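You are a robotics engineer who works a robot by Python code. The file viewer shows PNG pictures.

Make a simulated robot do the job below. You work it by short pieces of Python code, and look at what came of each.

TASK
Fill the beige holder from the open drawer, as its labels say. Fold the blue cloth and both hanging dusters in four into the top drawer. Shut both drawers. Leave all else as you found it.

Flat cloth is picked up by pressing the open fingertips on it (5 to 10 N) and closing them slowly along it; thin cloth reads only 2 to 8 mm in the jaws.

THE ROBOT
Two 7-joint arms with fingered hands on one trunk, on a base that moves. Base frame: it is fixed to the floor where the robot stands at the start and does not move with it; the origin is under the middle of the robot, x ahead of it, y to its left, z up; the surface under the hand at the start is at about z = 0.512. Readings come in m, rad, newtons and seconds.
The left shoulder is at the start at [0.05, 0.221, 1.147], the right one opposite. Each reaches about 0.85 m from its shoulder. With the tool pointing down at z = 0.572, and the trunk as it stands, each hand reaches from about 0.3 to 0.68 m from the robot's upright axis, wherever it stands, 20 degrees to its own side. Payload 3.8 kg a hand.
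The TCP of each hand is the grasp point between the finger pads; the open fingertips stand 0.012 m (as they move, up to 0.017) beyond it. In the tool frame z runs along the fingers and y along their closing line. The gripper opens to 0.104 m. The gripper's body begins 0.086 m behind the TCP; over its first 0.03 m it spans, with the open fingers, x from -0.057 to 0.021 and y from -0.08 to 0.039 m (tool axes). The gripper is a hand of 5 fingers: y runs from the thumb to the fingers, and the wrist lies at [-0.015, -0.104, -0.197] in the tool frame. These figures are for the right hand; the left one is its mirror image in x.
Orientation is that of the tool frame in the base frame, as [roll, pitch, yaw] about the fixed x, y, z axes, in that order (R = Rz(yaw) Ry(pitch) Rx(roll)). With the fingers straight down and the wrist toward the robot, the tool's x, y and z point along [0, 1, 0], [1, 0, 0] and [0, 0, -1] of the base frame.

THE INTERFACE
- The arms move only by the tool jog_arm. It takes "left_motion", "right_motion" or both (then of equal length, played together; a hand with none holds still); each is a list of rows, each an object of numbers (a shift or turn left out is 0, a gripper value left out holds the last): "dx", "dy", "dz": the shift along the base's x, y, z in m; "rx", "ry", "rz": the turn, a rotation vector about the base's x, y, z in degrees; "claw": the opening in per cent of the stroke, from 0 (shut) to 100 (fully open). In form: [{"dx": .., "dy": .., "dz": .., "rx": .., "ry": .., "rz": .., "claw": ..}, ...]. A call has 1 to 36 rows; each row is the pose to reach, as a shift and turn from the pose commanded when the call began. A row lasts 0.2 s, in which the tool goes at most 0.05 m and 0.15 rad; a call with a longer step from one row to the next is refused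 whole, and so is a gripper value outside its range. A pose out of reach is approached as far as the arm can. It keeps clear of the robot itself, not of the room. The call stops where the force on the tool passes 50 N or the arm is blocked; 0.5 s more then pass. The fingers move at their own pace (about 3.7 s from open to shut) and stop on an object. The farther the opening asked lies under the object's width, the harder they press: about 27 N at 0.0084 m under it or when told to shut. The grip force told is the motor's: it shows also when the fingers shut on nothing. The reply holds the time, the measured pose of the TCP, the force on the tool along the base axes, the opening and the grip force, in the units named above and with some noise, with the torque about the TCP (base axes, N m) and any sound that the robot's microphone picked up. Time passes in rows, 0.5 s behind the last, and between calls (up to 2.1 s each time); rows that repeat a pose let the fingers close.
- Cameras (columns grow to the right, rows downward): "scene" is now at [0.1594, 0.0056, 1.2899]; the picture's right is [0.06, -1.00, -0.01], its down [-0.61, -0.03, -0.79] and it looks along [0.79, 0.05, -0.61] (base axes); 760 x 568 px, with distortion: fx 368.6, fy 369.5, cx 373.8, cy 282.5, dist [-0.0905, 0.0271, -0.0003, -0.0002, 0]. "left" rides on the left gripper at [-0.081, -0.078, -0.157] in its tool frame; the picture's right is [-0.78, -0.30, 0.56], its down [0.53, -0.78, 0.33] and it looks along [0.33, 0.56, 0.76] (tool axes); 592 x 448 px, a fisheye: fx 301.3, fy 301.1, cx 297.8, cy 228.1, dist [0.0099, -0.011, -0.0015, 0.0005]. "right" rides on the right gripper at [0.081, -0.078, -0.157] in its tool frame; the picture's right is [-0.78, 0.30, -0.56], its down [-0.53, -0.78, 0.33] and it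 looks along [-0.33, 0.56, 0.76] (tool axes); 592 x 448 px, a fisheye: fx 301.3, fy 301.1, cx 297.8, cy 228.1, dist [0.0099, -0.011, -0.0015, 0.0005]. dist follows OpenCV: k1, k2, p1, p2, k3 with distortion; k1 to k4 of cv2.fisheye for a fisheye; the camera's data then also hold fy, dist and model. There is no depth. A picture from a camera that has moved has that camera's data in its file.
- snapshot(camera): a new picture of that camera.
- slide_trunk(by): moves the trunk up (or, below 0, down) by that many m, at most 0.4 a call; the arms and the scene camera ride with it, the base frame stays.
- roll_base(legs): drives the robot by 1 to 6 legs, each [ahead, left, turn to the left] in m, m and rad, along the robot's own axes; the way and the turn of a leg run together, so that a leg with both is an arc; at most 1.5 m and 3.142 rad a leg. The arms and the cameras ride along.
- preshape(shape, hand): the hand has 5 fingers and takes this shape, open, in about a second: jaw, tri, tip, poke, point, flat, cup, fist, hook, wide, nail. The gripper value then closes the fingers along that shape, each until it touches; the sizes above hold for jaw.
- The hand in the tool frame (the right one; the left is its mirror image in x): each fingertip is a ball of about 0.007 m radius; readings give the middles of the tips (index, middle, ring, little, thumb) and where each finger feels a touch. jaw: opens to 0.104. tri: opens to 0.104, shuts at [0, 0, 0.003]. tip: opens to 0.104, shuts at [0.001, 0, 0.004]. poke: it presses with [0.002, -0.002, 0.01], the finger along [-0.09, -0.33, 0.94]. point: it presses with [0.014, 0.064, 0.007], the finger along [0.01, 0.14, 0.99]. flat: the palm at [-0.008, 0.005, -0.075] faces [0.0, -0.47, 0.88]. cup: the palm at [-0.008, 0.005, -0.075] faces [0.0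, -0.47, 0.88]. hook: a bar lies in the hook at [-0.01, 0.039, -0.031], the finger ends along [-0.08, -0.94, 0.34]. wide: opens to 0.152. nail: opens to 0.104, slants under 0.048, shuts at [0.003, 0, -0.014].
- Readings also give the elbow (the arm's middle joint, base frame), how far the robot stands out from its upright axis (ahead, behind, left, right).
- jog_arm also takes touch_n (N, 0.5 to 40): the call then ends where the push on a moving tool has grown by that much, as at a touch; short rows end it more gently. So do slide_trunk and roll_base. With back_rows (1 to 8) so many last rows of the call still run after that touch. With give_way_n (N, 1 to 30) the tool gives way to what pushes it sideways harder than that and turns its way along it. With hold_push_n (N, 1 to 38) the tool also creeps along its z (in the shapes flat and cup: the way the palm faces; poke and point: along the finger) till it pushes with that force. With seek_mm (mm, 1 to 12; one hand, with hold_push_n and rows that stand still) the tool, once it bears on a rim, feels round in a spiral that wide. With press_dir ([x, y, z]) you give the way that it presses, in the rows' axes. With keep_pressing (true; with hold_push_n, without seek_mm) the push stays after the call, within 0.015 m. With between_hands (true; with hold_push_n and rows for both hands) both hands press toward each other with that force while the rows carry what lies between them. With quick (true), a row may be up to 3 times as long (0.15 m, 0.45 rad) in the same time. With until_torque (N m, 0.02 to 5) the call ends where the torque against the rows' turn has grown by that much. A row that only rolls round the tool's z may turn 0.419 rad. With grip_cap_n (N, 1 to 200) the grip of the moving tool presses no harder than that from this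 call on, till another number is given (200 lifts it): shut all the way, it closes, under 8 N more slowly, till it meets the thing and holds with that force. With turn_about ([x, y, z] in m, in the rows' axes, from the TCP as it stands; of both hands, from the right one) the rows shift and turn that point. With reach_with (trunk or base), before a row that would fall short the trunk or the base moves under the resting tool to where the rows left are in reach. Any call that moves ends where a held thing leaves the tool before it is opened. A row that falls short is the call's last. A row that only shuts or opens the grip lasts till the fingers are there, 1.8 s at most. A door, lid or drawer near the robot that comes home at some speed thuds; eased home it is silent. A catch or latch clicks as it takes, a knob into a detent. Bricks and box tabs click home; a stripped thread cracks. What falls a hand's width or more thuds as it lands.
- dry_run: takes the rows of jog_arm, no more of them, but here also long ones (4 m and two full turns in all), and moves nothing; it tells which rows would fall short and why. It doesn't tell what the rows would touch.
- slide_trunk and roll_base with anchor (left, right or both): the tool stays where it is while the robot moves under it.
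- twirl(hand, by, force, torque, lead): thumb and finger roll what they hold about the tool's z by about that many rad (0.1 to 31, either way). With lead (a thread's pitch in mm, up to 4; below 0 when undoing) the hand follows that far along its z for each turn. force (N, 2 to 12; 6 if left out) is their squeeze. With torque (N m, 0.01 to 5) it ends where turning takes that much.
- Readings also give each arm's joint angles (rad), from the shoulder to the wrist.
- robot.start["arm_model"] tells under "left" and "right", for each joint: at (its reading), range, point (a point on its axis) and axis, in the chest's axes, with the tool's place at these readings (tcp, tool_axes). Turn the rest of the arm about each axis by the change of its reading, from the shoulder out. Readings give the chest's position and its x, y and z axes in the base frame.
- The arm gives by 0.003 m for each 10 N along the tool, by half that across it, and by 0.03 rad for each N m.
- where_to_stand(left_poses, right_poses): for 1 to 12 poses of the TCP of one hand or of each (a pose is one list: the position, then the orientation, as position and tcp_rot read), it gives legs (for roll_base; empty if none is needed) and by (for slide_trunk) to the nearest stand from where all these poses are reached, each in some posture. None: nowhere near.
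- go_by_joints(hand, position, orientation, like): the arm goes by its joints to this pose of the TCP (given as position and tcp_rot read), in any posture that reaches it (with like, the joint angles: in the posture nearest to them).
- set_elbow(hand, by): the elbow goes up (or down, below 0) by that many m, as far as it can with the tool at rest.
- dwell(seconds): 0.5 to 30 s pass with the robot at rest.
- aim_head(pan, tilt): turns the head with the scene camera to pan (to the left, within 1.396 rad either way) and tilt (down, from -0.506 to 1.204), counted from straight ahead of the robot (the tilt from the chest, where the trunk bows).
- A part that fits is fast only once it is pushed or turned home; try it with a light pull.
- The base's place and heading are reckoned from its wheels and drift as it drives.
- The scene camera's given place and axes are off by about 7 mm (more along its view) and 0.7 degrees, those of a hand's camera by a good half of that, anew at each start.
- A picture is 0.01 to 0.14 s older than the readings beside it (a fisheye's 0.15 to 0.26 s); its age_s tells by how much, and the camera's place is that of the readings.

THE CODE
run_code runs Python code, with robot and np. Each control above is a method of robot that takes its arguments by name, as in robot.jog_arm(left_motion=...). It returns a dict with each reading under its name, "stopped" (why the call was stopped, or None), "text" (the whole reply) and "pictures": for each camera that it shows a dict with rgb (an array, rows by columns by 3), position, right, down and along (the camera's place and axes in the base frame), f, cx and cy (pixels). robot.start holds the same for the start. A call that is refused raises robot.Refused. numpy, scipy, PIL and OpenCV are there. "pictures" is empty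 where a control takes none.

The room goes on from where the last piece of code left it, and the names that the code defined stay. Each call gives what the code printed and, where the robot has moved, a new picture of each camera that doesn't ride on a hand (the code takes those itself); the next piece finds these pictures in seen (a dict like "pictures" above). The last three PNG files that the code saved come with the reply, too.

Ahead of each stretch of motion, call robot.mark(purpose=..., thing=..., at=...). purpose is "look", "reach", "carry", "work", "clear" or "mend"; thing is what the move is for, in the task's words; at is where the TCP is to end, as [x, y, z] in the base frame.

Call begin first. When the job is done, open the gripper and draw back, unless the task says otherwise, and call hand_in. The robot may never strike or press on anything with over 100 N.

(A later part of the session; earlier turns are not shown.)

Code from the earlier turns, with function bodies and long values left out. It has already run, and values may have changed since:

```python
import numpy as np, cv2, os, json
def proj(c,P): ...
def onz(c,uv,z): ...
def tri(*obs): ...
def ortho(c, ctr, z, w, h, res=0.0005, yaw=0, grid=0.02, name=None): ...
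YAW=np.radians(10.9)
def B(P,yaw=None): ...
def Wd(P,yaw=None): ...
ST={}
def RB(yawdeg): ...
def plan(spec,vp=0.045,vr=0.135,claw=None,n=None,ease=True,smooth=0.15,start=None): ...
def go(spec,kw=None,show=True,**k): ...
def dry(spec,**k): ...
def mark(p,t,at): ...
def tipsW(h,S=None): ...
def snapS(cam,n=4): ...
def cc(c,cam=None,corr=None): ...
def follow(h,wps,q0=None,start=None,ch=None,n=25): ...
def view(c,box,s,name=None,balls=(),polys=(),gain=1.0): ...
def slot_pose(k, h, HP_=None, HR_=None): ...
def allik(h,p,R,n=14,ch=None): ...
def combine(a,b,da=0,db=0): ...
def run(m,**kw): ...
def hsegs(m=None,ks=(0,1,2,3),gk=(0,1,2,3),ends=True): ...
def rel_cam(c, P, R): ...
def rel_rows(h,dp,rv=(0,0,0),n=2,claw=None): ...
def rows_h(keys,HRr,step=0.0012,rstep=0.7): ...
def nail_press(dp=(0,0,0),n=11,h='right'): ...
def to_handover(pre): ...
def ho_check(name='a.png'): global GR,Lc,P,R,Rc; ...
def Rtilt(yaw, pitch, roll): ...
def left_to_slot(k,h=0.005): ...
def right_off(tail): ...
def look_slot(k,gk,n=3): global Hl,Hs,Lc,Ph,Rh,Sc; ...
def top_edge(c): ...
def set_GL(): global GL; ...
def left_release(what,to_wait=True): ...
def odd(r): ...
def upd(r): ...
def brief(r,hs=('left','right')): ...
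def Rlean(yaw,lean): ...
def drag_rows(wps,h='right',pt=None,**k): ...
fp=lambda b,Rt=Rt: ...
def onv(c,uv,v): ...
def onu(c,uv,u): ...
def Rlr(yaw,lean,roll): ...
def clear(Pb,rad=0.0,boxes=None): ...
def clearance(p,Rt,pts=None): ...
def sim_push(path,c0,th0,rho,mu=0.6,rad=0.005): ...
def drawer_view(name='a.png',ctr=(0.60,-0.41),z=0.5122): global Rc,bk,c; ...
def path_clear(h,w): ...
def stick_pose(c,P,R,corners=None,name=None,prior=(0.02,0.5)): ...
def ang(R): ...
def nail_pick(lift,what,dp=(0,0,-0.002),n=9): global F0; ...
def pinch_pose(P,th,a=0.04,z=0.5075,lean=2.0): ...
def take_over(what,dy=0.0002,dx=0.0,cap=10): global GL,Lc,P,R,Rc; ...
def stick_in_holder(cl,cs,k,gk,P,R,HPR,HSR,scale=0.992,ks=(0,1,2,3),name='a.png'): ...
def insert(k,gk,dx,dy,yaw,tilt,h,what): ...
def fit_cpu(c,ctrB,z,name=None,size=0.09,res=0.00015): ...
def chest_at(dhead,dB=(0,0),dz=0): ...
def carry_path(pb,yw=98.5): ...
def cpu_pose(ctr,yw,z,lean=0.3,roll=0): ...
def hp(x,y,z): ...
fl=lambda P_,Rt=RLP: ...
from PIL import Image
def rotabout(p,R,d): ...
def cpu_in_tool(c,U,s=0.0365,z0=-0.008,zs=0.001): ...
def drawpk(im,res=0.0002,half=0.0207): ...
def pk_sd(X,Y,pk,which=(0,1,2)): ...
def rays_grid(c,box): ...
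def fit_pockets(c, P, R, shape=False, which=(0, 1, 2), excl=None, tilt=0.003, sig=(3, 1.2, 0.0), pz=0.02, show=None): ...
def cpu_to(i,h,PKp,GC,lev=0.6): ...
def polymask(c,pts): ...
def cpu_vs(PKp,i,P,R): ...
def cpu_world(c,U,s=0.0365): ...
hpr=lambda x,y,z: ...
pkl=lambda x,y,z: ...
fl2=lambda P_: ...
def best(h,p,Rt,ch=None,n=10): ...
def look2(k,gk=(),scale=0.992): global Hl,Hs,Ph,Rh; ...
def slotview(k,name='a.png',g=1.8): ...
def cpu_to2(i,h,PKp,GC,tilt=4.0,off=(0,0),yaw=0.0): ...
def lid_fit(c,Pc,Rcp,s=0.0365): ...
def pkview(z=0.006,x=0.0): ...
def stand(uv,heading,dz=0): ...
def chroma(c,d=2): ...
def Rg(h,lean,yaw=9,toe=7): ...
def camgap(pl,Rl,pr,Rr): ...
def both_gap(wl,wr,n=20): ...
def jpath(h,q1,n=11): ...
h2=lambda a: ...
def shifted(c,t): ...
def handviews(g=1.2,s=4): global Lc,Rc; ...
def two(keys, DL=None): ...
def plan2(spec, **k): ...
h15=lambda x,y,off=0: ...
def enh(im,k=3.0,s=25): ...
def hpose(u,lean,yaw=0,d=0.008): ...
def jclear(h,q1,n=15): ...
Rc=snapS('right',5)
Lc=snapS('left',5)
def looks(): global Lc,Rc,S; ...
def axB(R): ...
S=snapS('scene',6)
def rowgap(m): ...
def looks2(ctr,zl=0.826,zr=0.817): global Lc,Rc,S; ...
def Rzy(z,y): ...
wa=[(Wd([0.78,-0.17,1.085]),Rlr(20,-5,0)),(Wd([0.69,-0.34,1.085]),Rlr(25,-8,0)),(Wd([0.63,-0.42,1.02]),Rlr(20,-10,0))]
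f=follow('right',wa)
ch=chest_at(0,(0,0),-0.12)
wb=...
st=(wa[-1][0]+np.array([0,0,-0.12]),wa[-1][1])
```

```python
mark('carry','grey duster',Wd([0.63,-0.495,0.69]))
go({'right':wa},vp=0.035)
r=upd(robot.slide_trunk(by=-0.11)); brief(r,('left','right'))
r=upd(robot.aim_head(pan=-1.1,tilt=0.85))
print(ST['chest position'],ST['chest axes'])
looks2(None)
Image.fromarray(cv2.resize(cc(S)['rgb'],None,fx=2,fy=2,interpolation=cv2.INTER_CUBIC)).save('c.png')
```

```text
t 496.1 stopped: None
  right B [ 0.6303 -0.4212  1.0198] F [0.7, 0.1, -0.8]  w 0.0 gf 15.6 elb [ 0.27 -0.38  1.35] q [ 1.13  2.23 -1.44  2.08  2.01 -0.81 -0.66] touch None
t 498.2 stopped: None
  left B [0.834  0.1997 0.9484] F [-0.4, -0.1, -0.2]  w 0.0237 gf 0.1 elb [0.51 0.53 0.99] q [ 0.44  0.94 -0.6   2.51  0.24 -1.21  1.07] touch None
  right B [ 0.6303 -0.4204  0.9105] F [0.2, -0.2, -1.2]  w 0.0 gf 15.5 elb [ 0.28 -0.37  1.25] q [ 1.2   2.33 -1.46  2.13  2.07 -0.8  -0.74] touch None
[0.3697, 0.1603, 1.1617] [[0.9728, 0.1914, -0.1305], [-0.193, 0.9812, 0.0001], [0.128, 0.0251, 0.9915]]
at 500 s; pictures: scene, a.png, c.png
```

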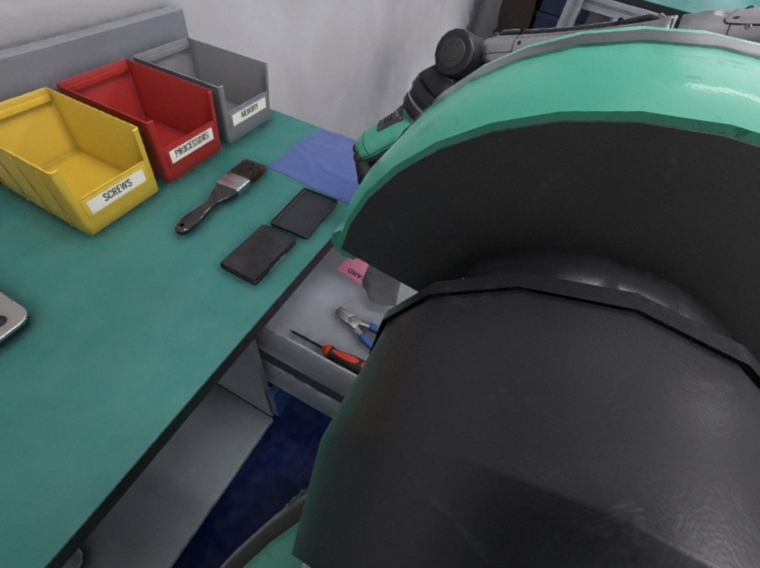

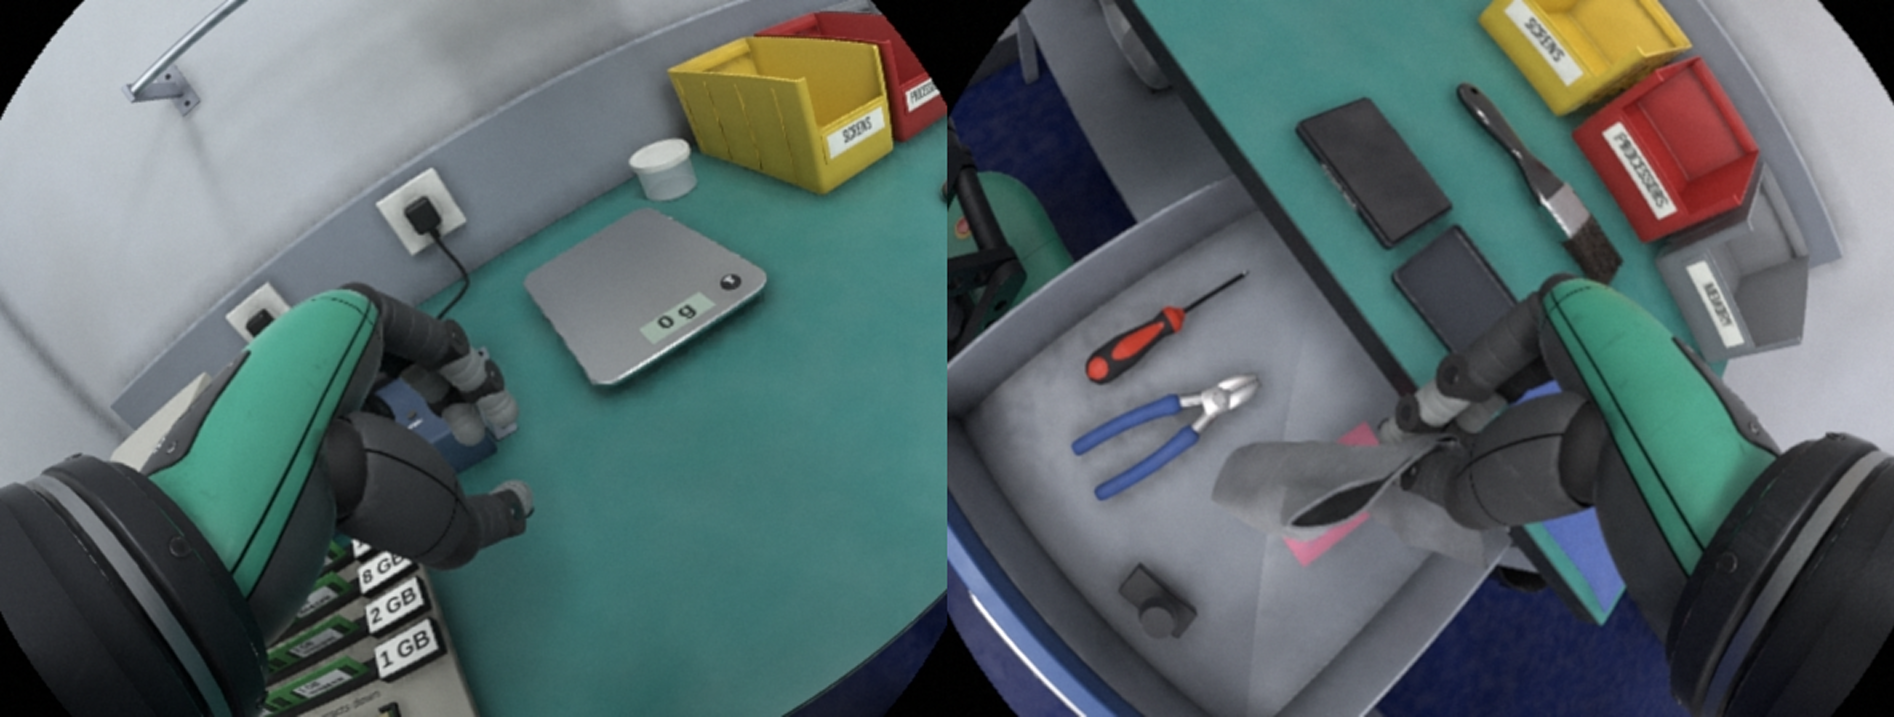

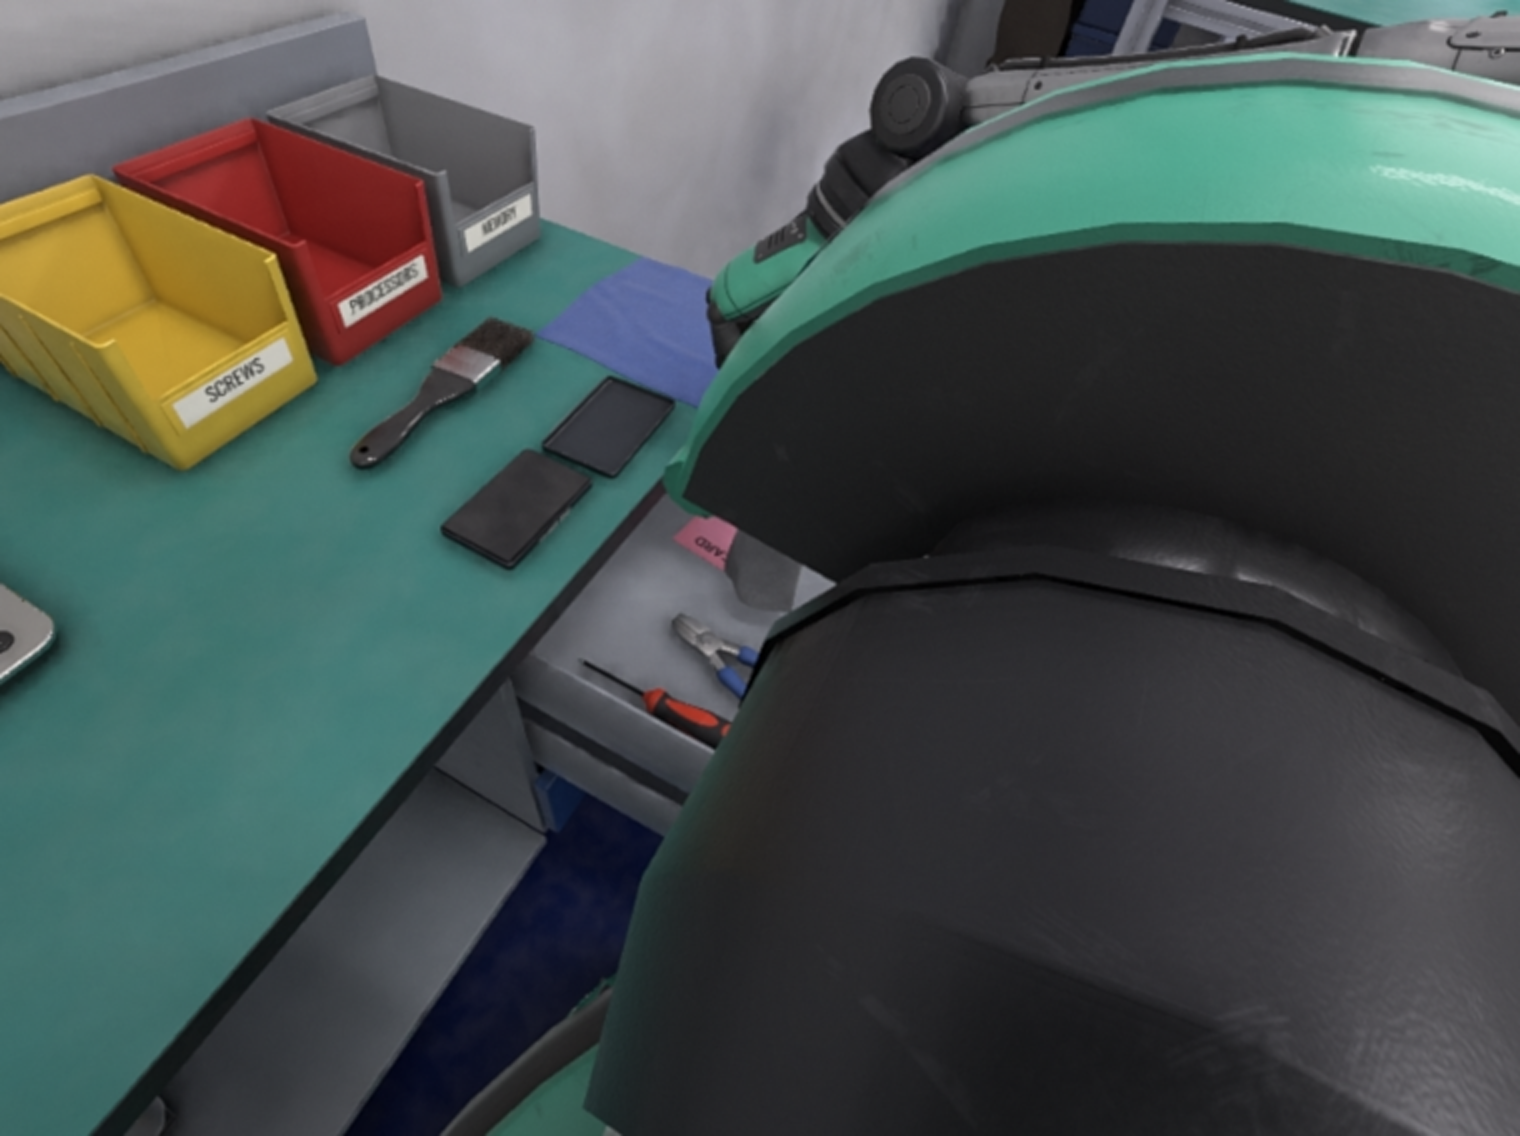

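```python
a=view(cc(Rc),(140,220,380,400),5,None,gain=1.2); b=view(cc(S),(330,240,430,330),10,None,gain=1.3); Image.fromarray(np.hstack([a,b])).save('c.png')
for z in (0.68,0.70): print([B(onz(Rc,p,z)).round(3) for p in [(166,309),(175,283),(190,277)]],[B(onz(S,p,z)).round(3) for p in [(396,305),(372,302),(363,286)]])
print(B(Rc['position']),ST['right_fingertips'])
```

```text
[array([ 0.566, -0.4  ,  0.68 ]), array([ 0.598, -0.383,  0.68 ]), array([ 0.618, -0.39 ,  0.68 ])] [array([ 0.568, -0.409,  0.68 ]), array([ 0.612, -0.39 ,  0.68 ]), array([ 0.647, -0.415,  0.68 ])]
[array([ 0.566, -0.398,  0.7  ]), array([ 0.596, -0.382,  0.7  ]), array([ 0.615, -0.389,  0.7  ])] [array([ 0.565, -0.395,  0.7  ]), array([ 0.608, -0.376,  0.7  ]), array([ 0.641, -0.401,  0.7  ])]
[ 0.5577 -0.3606  1.0792] [[0.0121, 0.0005, 0.0038], [-0.0097, -0.0012, 0.0036], [-0.0259, -0.0041, -0.0669], [-0.0367, -0.0051, -0.0712], [0.0021, -0.0075, 0.0029]]
at 500 s; pictures: none, as the robot has not moved
```

View c.png

```text
The path c.png is not an absolute path, it should start with `/`. Maybe you meant /c.png?
```

```python
import os; print(os.getcwd())
Image.fromarray(cv2.resize(np.hstack([a,b]),None,fx=0.85,fy=0.85,interpolation=cv2.INTER_AREA)).save('d.png')
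```

```text
/workdir/runs/start0
at 500 s; pictures: d.png
```

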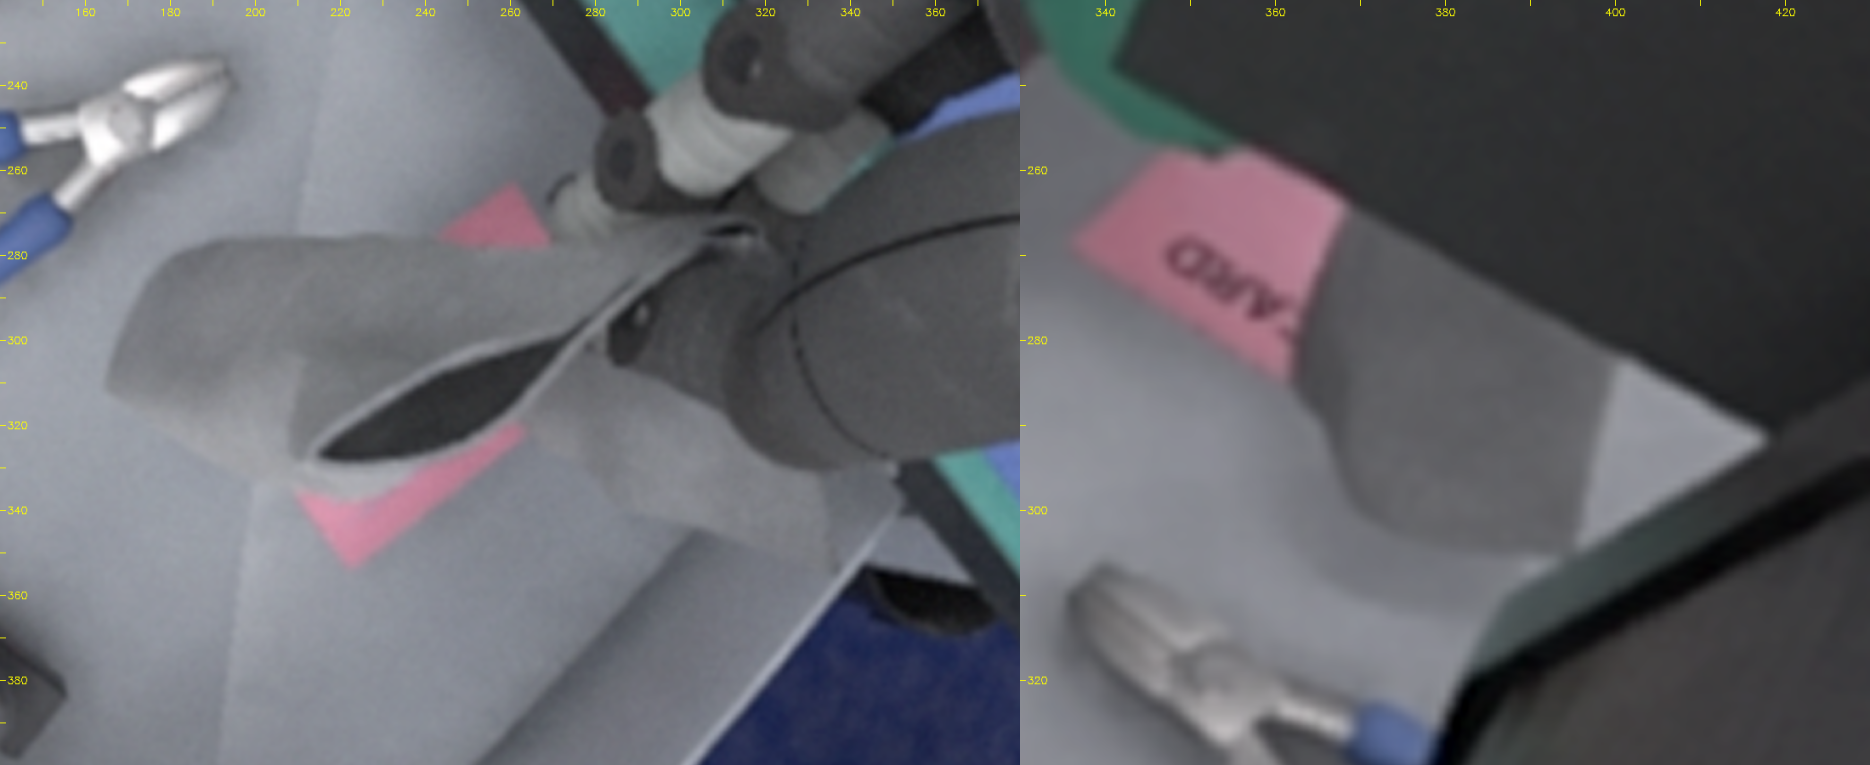

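```python
wb=[(Wd([0.638,-0.455,0.872]),Rlr(30,-10,0)),(Wd([0.634,-0.50,0.835]),Rlr(55,-13,0)),(Wd([0.626,-0.545,0.785]),Rlr(85,-18,0))]
print(robot.dry_run(**plan({'right':wb},vp=0.02))['text'].split('\n')[0], path_clear('right',wb))
mark('work','grey duster',wb[-1][0])
go({'right':wb},vp=0.02,vr=0.11)
def lookD(z=0.657,ctr=(0.6,-0.46)):
    global Rc,S
    Rc=snapS('right',5); S=snapS('scene',4)
    Image.fromarray(cv2.resize(cc(Rc)['rgb'],None,fx=2,fy=2,interpolation=cv2.INTER_CUBIC)).save('a.png')
    im,back=ortho(cc(Rc),Wd([ctr[0],ctr[1],0]),z,0.36,0.32,res=0.0004,yaw=YAW); im=im.copy()
    for v in np.arange(-0.3,-0.65,-0.05):
        x=int(450+(ctr[1]-v)/0.0004); cv2.line(im,(x,0),(x,12),(255,255,0),1); cv2.putText(im,'%.2f'%v,(x-20,26),0,0.45,(255,255,0),1)
    for u in np.arange(0.45,0.76,0.05):
        y=int(400-(u-ctr[0])/0.0004); cv2.line(im,(0,y),(12,y),(255,255,0),1); cv2.putText(im,'%.2f'%u,(14,y+4),0,0.45,(255,255,0),1)
    Image.fromarray(im).save('b.png')
lookD(); view(cc(S),(310,210,440,340),7,'d.png',gain=1.3);
```

```text
every row is in reach [0.009 0.195 0.104]
t 503.0 stopped: None
  right B [ 0.6258 -0.5453  0.7849] F [-0.2, -0.9, -1.3]  w 0.0 gf 16.2 elb [ 0.4  -0.42  1.17] q [ 1.3   1.8  -1.75  1.37  2.13 -1.19 -2.12] touch None
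at 503 s; pictures: scene, a.png, b.png, d.png
```

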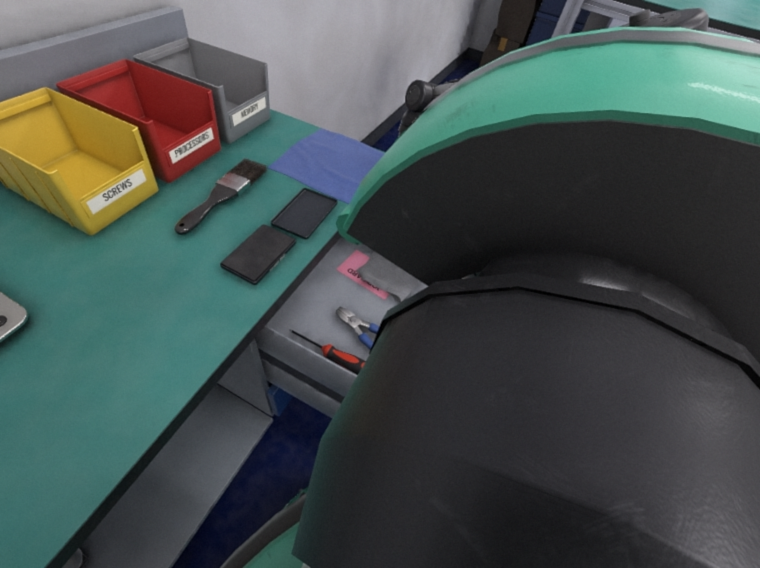

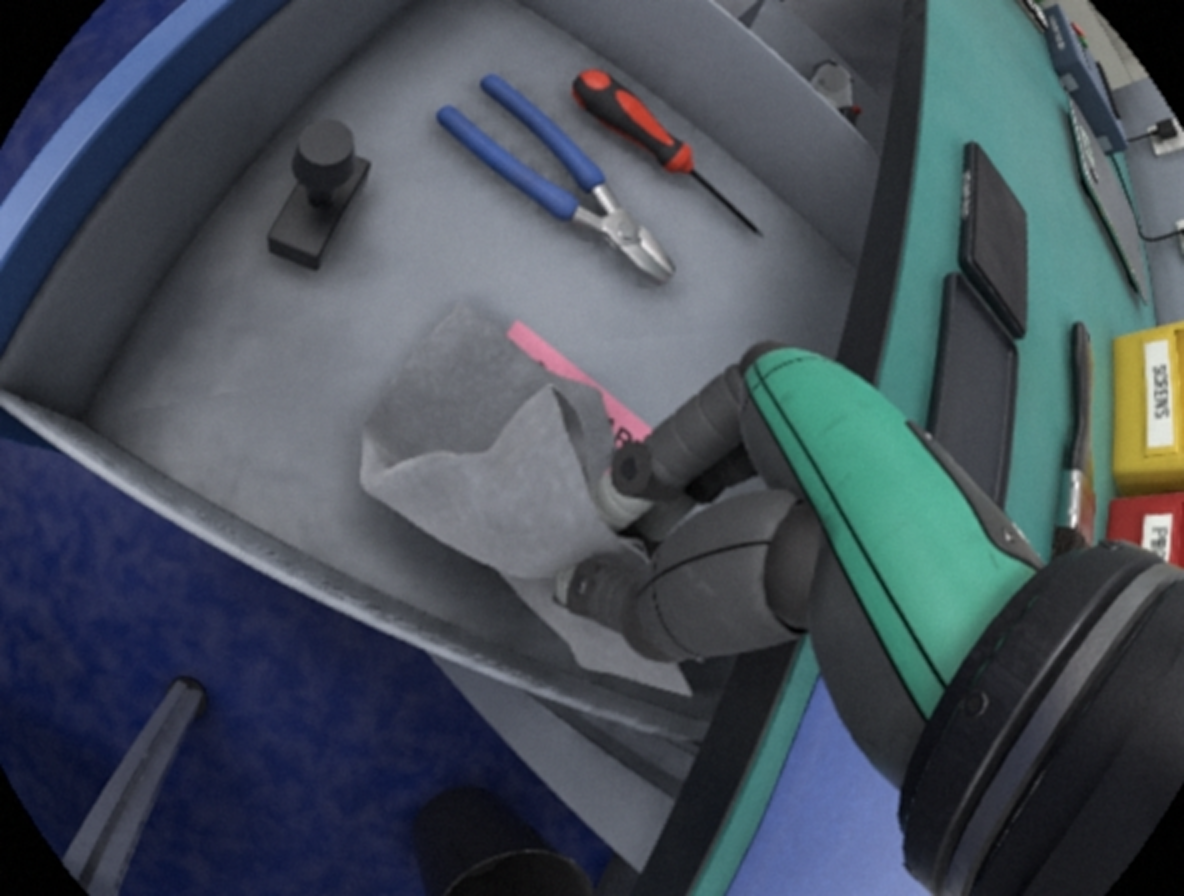

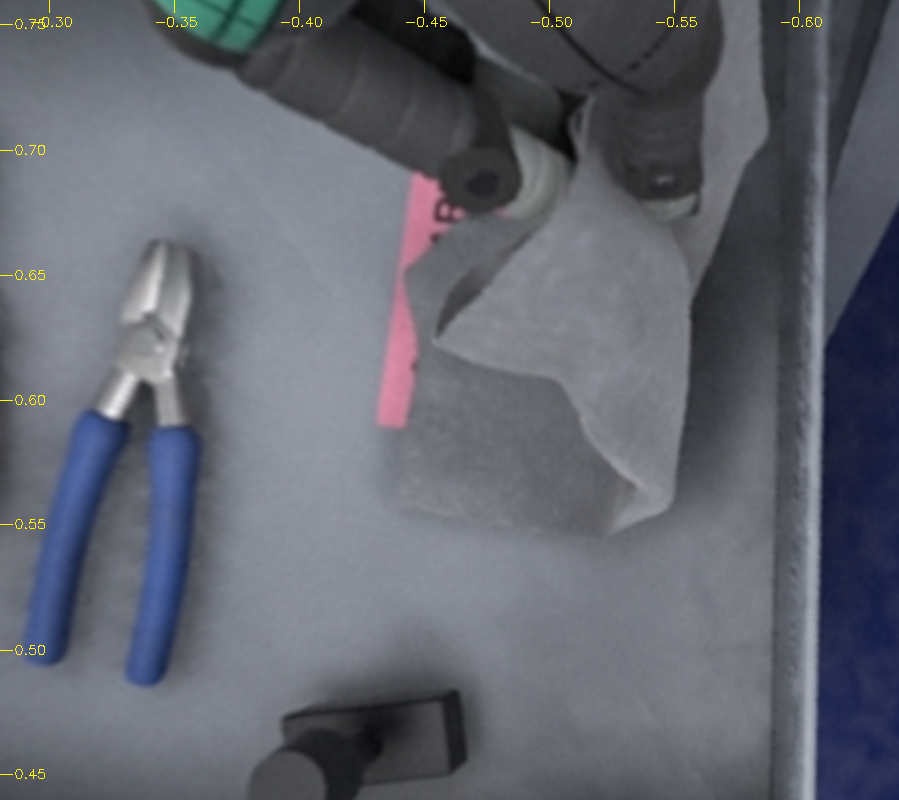

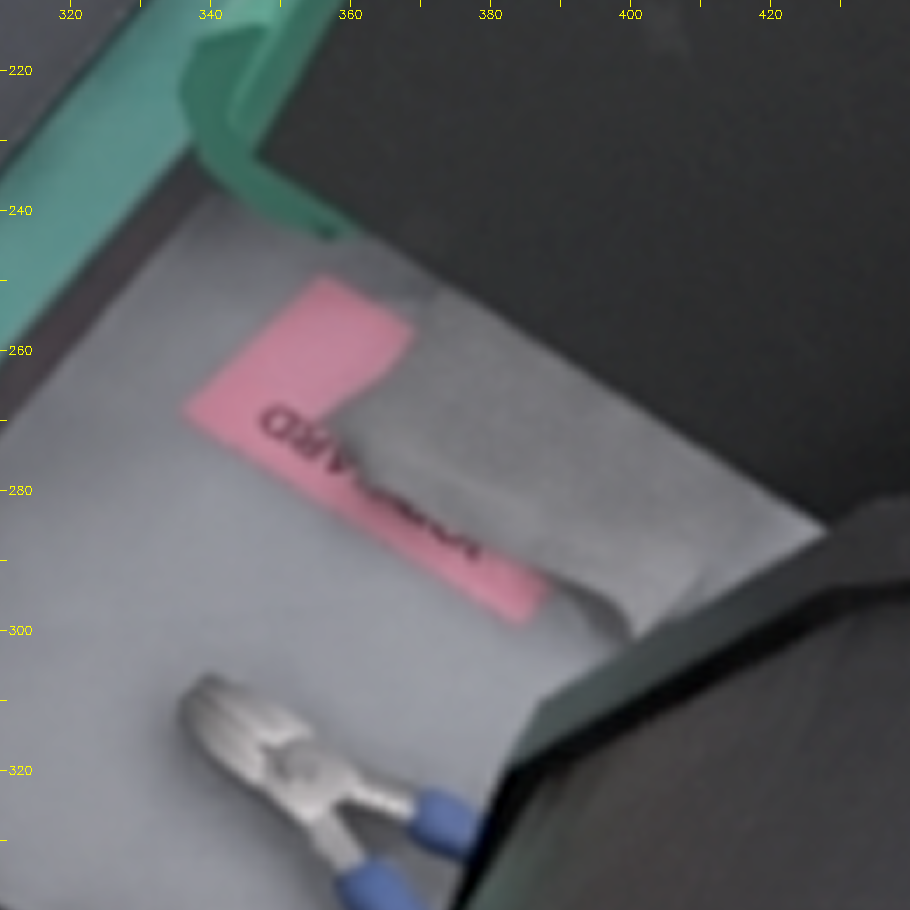

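```python
for z in (0.77,0.79,0.81): print(z,[B(onz(Rc,h2(p),z)).round(3) for p in [(552,385),(690,694),(640,545)]])
print(B(np.array(tipsW('right')))[[0,1,4]])
a=view(cc(Rc),(160,130,380,370),4,None,gain=1.1); Image.fromarray(enh(a)).save('e.png')
```

```text
0.77 [array([ 0.594, -0.493,  0.77 ]), array([ 0.695, -0.573,  0.77 ]), array([ 0.648, -0.528,  0.77 ])]
0.79 [array([ 0.588, -0.5  ,  0.79 ]), array([ 0.679, -0.572,  0.79 ]), array([ 0.637, -0.532,  0.79 ])]
0.81 [array([ 0.583, -0.508,  0.81 ]), array([ 0.662, -0.571,  0.81 ]), array([ 0.626, -0.536,  0.81 ])]
[[ 0.6139 -0.5453  0.7819]
 [ 0.6352 -0.5484  0.7818]
 [ 0.6245 -0.5533  0.7846]]
at 503 s; pictures: e.png
```

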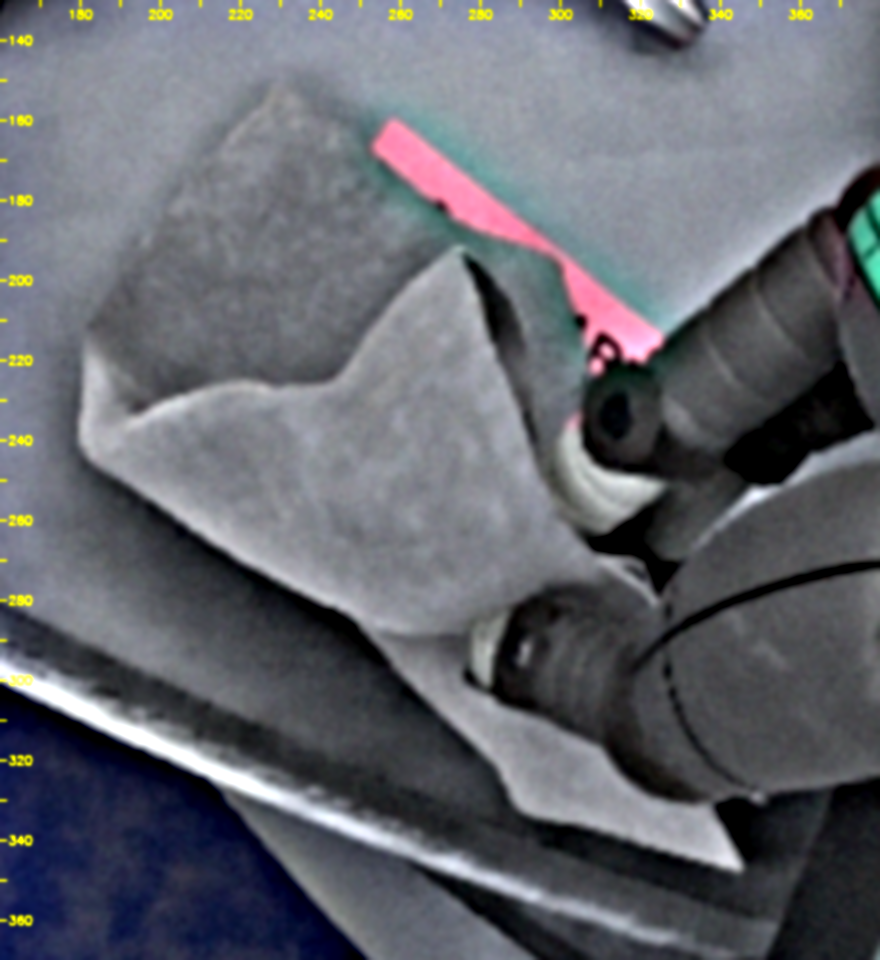

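```python
wc=[(Wd([0.62,-0.545,0.752]),Rlr(92,-20,0)),(Wd([0.614,-0.52,0.72]),Rlr(98,-24,0)),(Wd([0.61,-0.485,0.695]),Rlr(100,-28,0))]
print(robot.dry_run(**plan({'right':wc},vp=0.015))['text'].split('\n')[0], path_clear('right',wc))
go({'right':wc},vp=0.015,vr=0.11)
lookD(z=0.675); view(cc(S),(310,210,440,340),7,'d.png',gain=1.3);
```

```text
every row is in reach [0.012 0.12  0.046]
t 506.1 stopped: None
  right B [ 0.6099 -0.485   0.6957] F [-0.3, -1.2, -1.5]  w 0.0 gf 15.7 elb [ 0.41 -0.43  1.16] q [ 1.16  1.75 -1.87  1.66  1.83 -0.79 -2.04] touch None
at 506 s; pictures: scene, a.png, b.png, d.png
```

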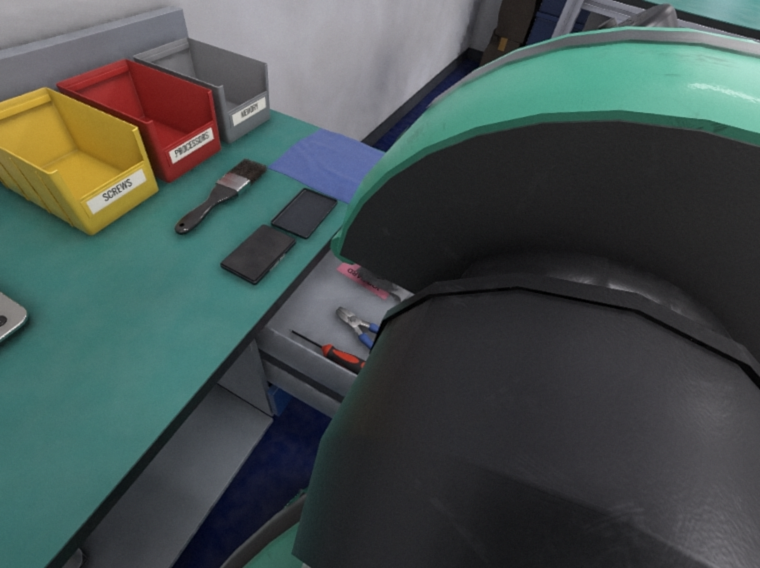

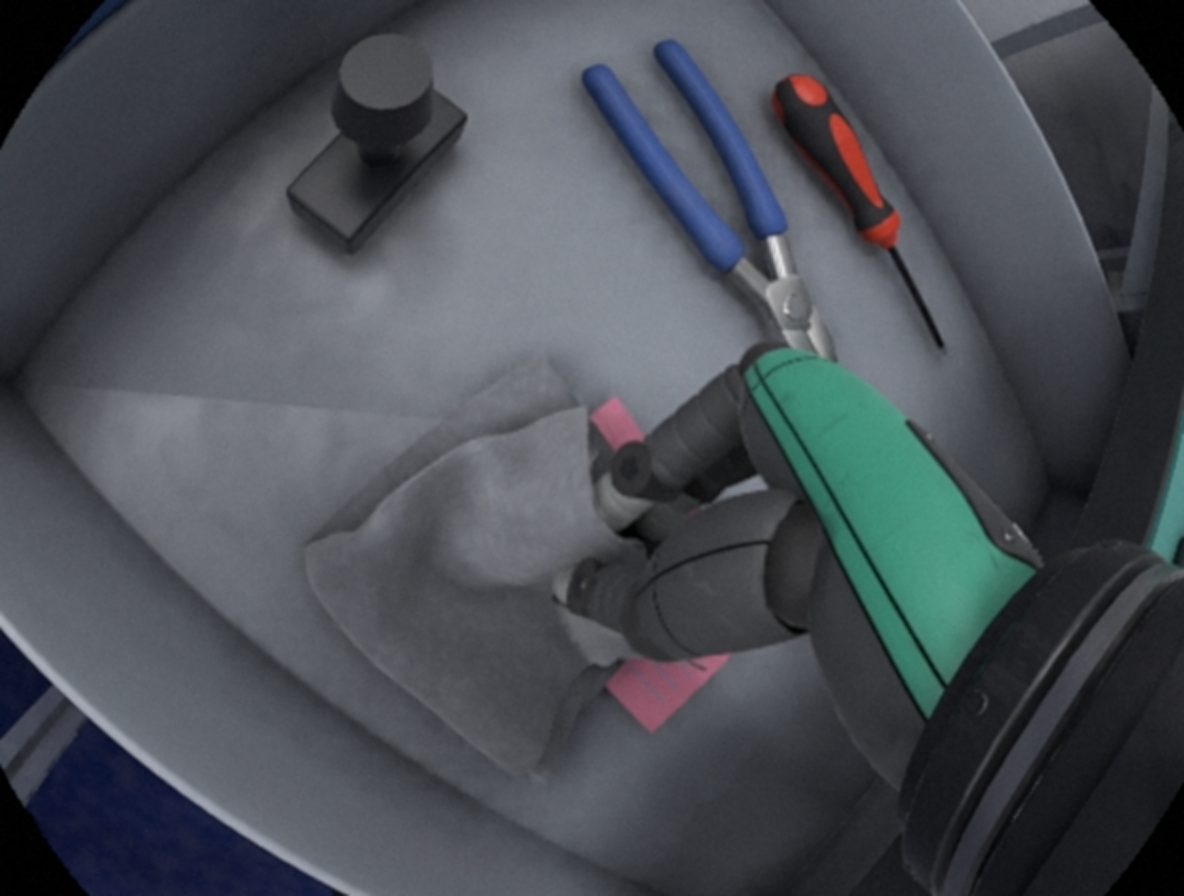

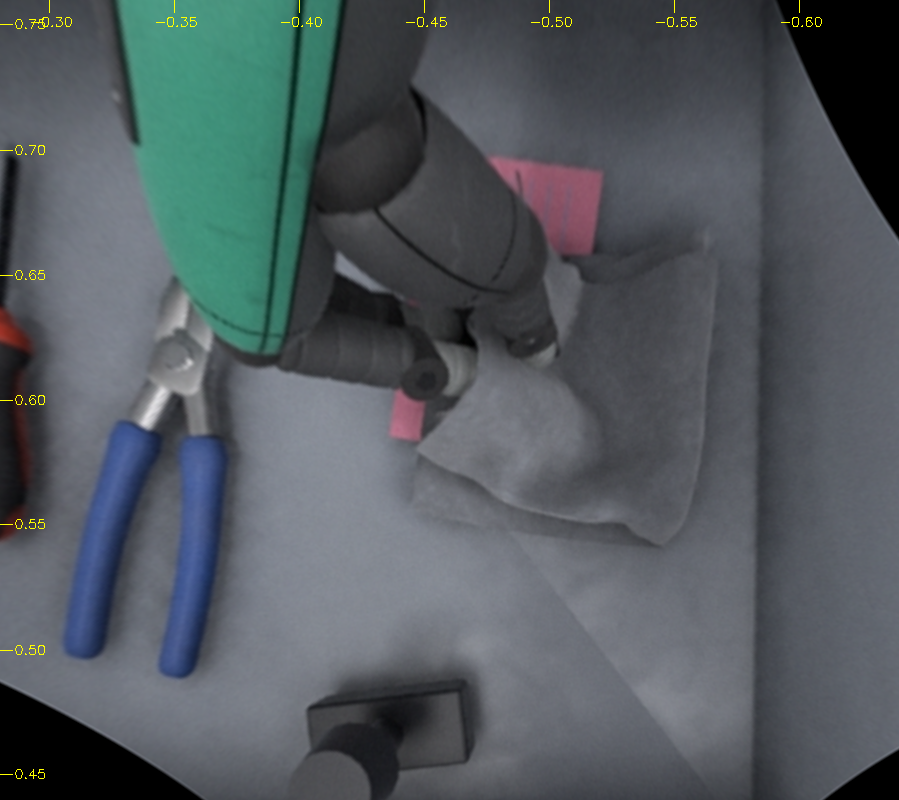

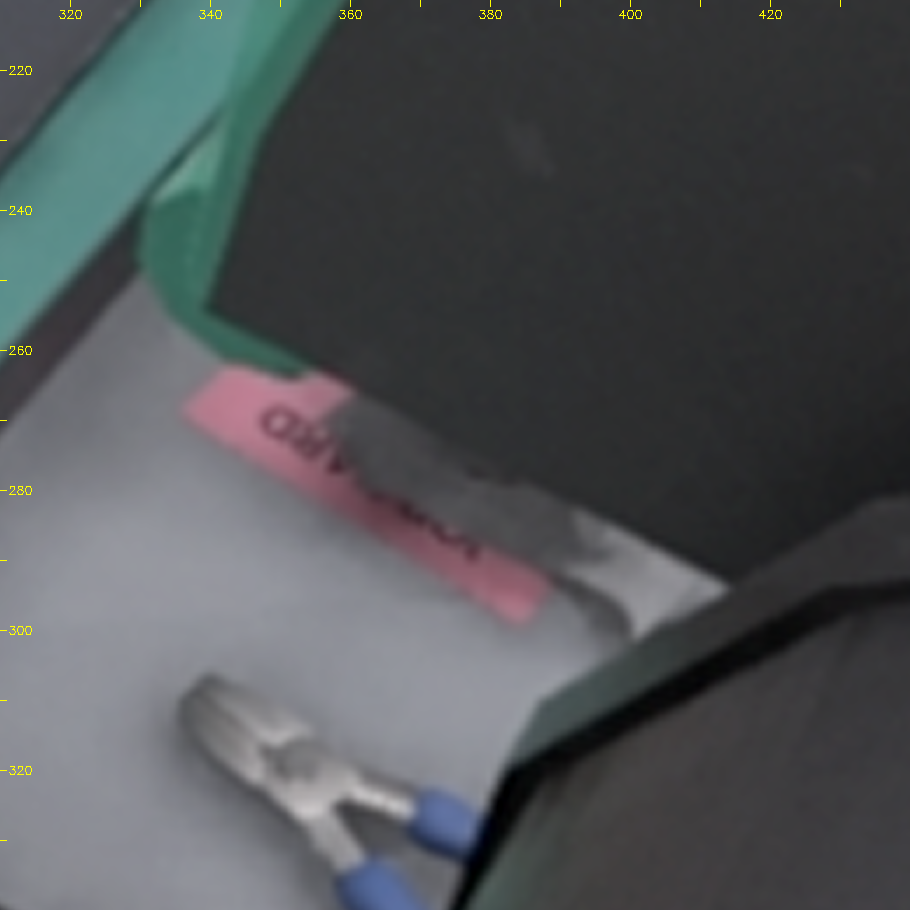

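```python
go({'right':[(Wd([0.607,-0.482,0.69]),Rlr(100,-28,0))]},vp=0.01)
mark('clear','grey duster',Wd([0.61,-0.44,0.80]))
r=upd(robot.jog_arm(right_motion=[dict(claw=24.0)])); brief(r,('right',))
wd=[(Wd([0.607,-0.455,0.693]),Rlr(98,-24,0)),(Wd([0.608,-0.43,0.715]),Rlr(92,-18,0)),(Wd([0.615,-0.42,0.80]),Rlr(60,-8,0))]
print(robot.dry_run(**plan({'right':wd},vp=0.02))['text'].split('\n')[0], path_clear('right',wd))
go({'right':wd},vp=0.02)
lookD(z=0.67); view(cc(S),(310,210,440,340),7,'d.png',gain=1.3);
```

```text
t 506.9 stopped: None
  right B [ 0.607  -0.4823  0.6897] F [0.4, -1.0, -2.0]  w 0.0 gf 16.1 elb [ 0.41 -0.43  1.16] q [ 1.14  1.75 -1.88  1.66  1.82 -0.76 -2.02] touch None
t 508.3 stopped: None
  right B [ 0.6071 -0.4822  0.69  ] F [0.2, -1.0, -1.8] [0.3, -1.03, -1.91] w 0.0258 gf 0.1 elb [ 0.41 -0.43  1.16] q [ 1.14  1.75 -1.88  1.66  1.82 -0.76 -2.02] touch None
every row is in reach [0.016 0.112 0.046]
t 510.7 stopped: None
  right B [ 0.615  -0.4201  0.7998] F [0.2, -0.6, -1.4]  w 0.0258 gf 0.1 elb [ 0.33 -0.41  1.2 ] q [ 1.28  2.05 -1.77  1.86  2.23 -0.92 -1.64] touch None
at 511 s; pictures: scene, a.png, b.png, d.png
```

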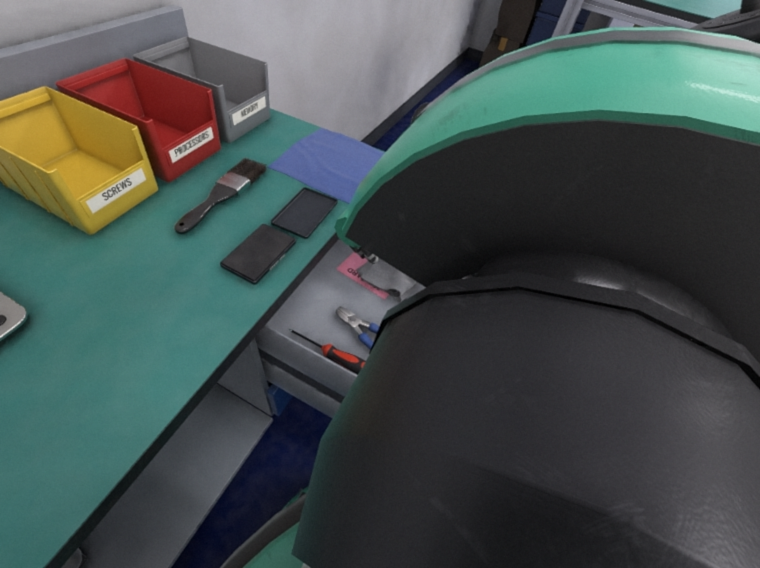

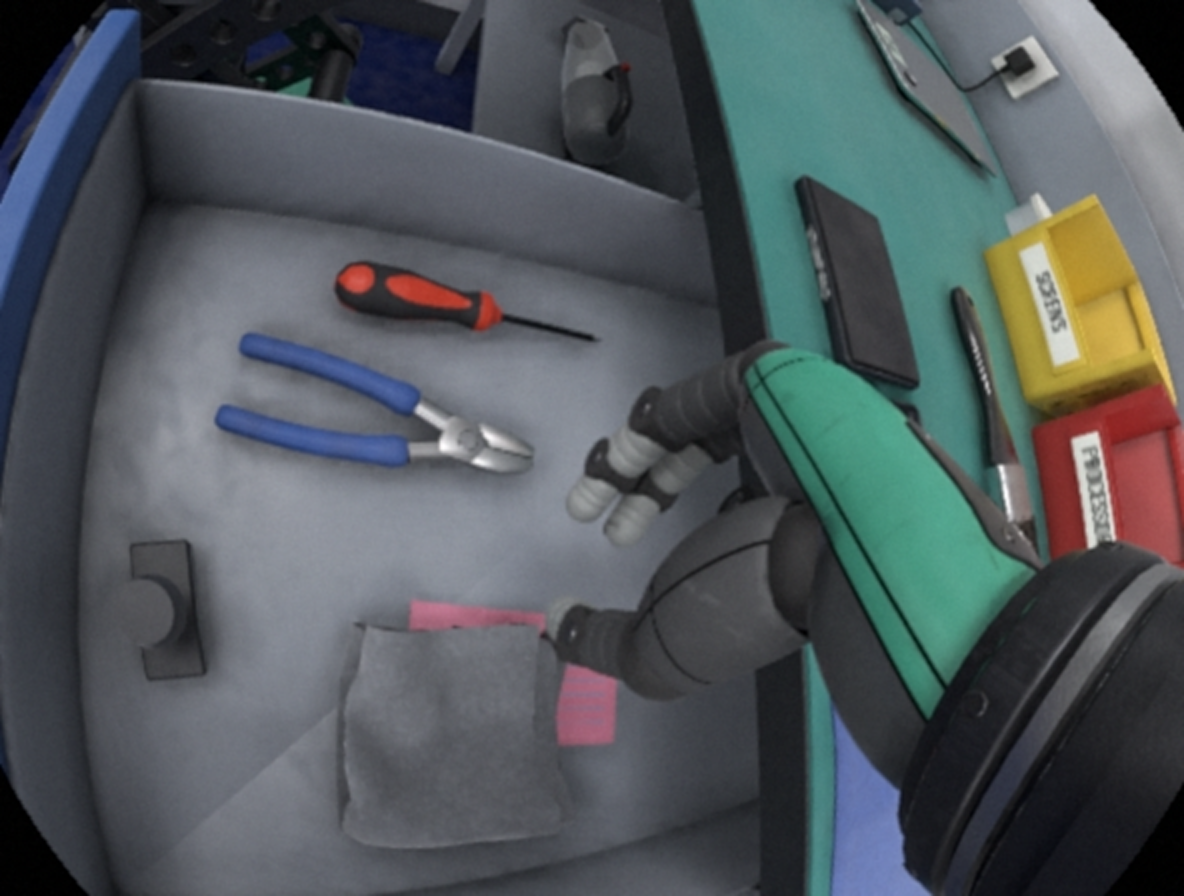

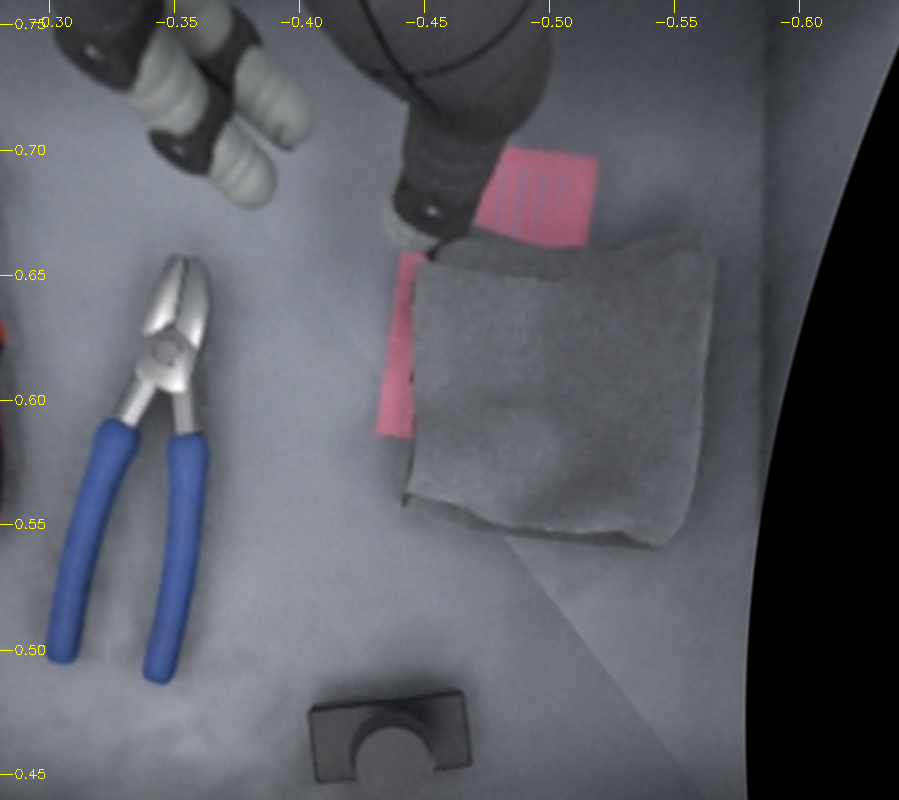

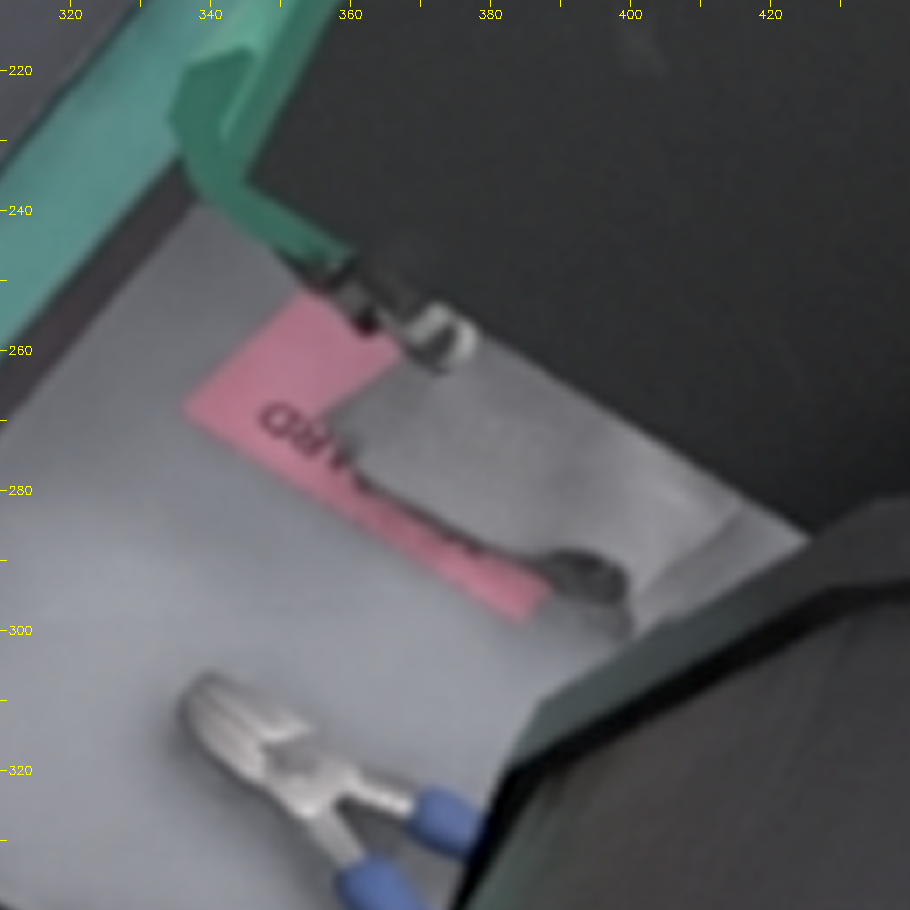

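```python
mark('look','blue cloth',Wd([0.745,-0.555,0.83]))
r=upd(robot.aim_head(pan=-0.3,tilt=0.58))
S=snapS('scene',5); im,back=ortho(cc(S),Wd([0.82,-0.52,0]),0.822,0.36,0.30,res=0.0004,yaw=YAW,name='b.png')
w=[(Wd([0.62,-0.45,0.87]),Rlr(20,-3,0)),(Wd([0.68,-0.52,0.915]),Rlr(-45,0,0)),(Wd([0.745,-0.555,0.885]),RB(-90))]
dry({'right':w}); f=follow('right',w); print(f[0].round(2),f[1],path_clear('right',w))
```

```text
21 rows: every row is in reach
right fingertips at the last pose, as now bent (base frame): [[0.848, -0.421, 0.881], [0.831, -0.424, 0.881], [0.811, -0.402, 0.941], [0.8, -0.403, 0.947], [0.833, -0.383, 0.882]]
[-0.59  2.52 -0.76  1.54  2.81 -0.27  0.94] 0.07014570190199003 [0.022 0.191 0.127]
at 512 s; pictures: scene, b.png
```

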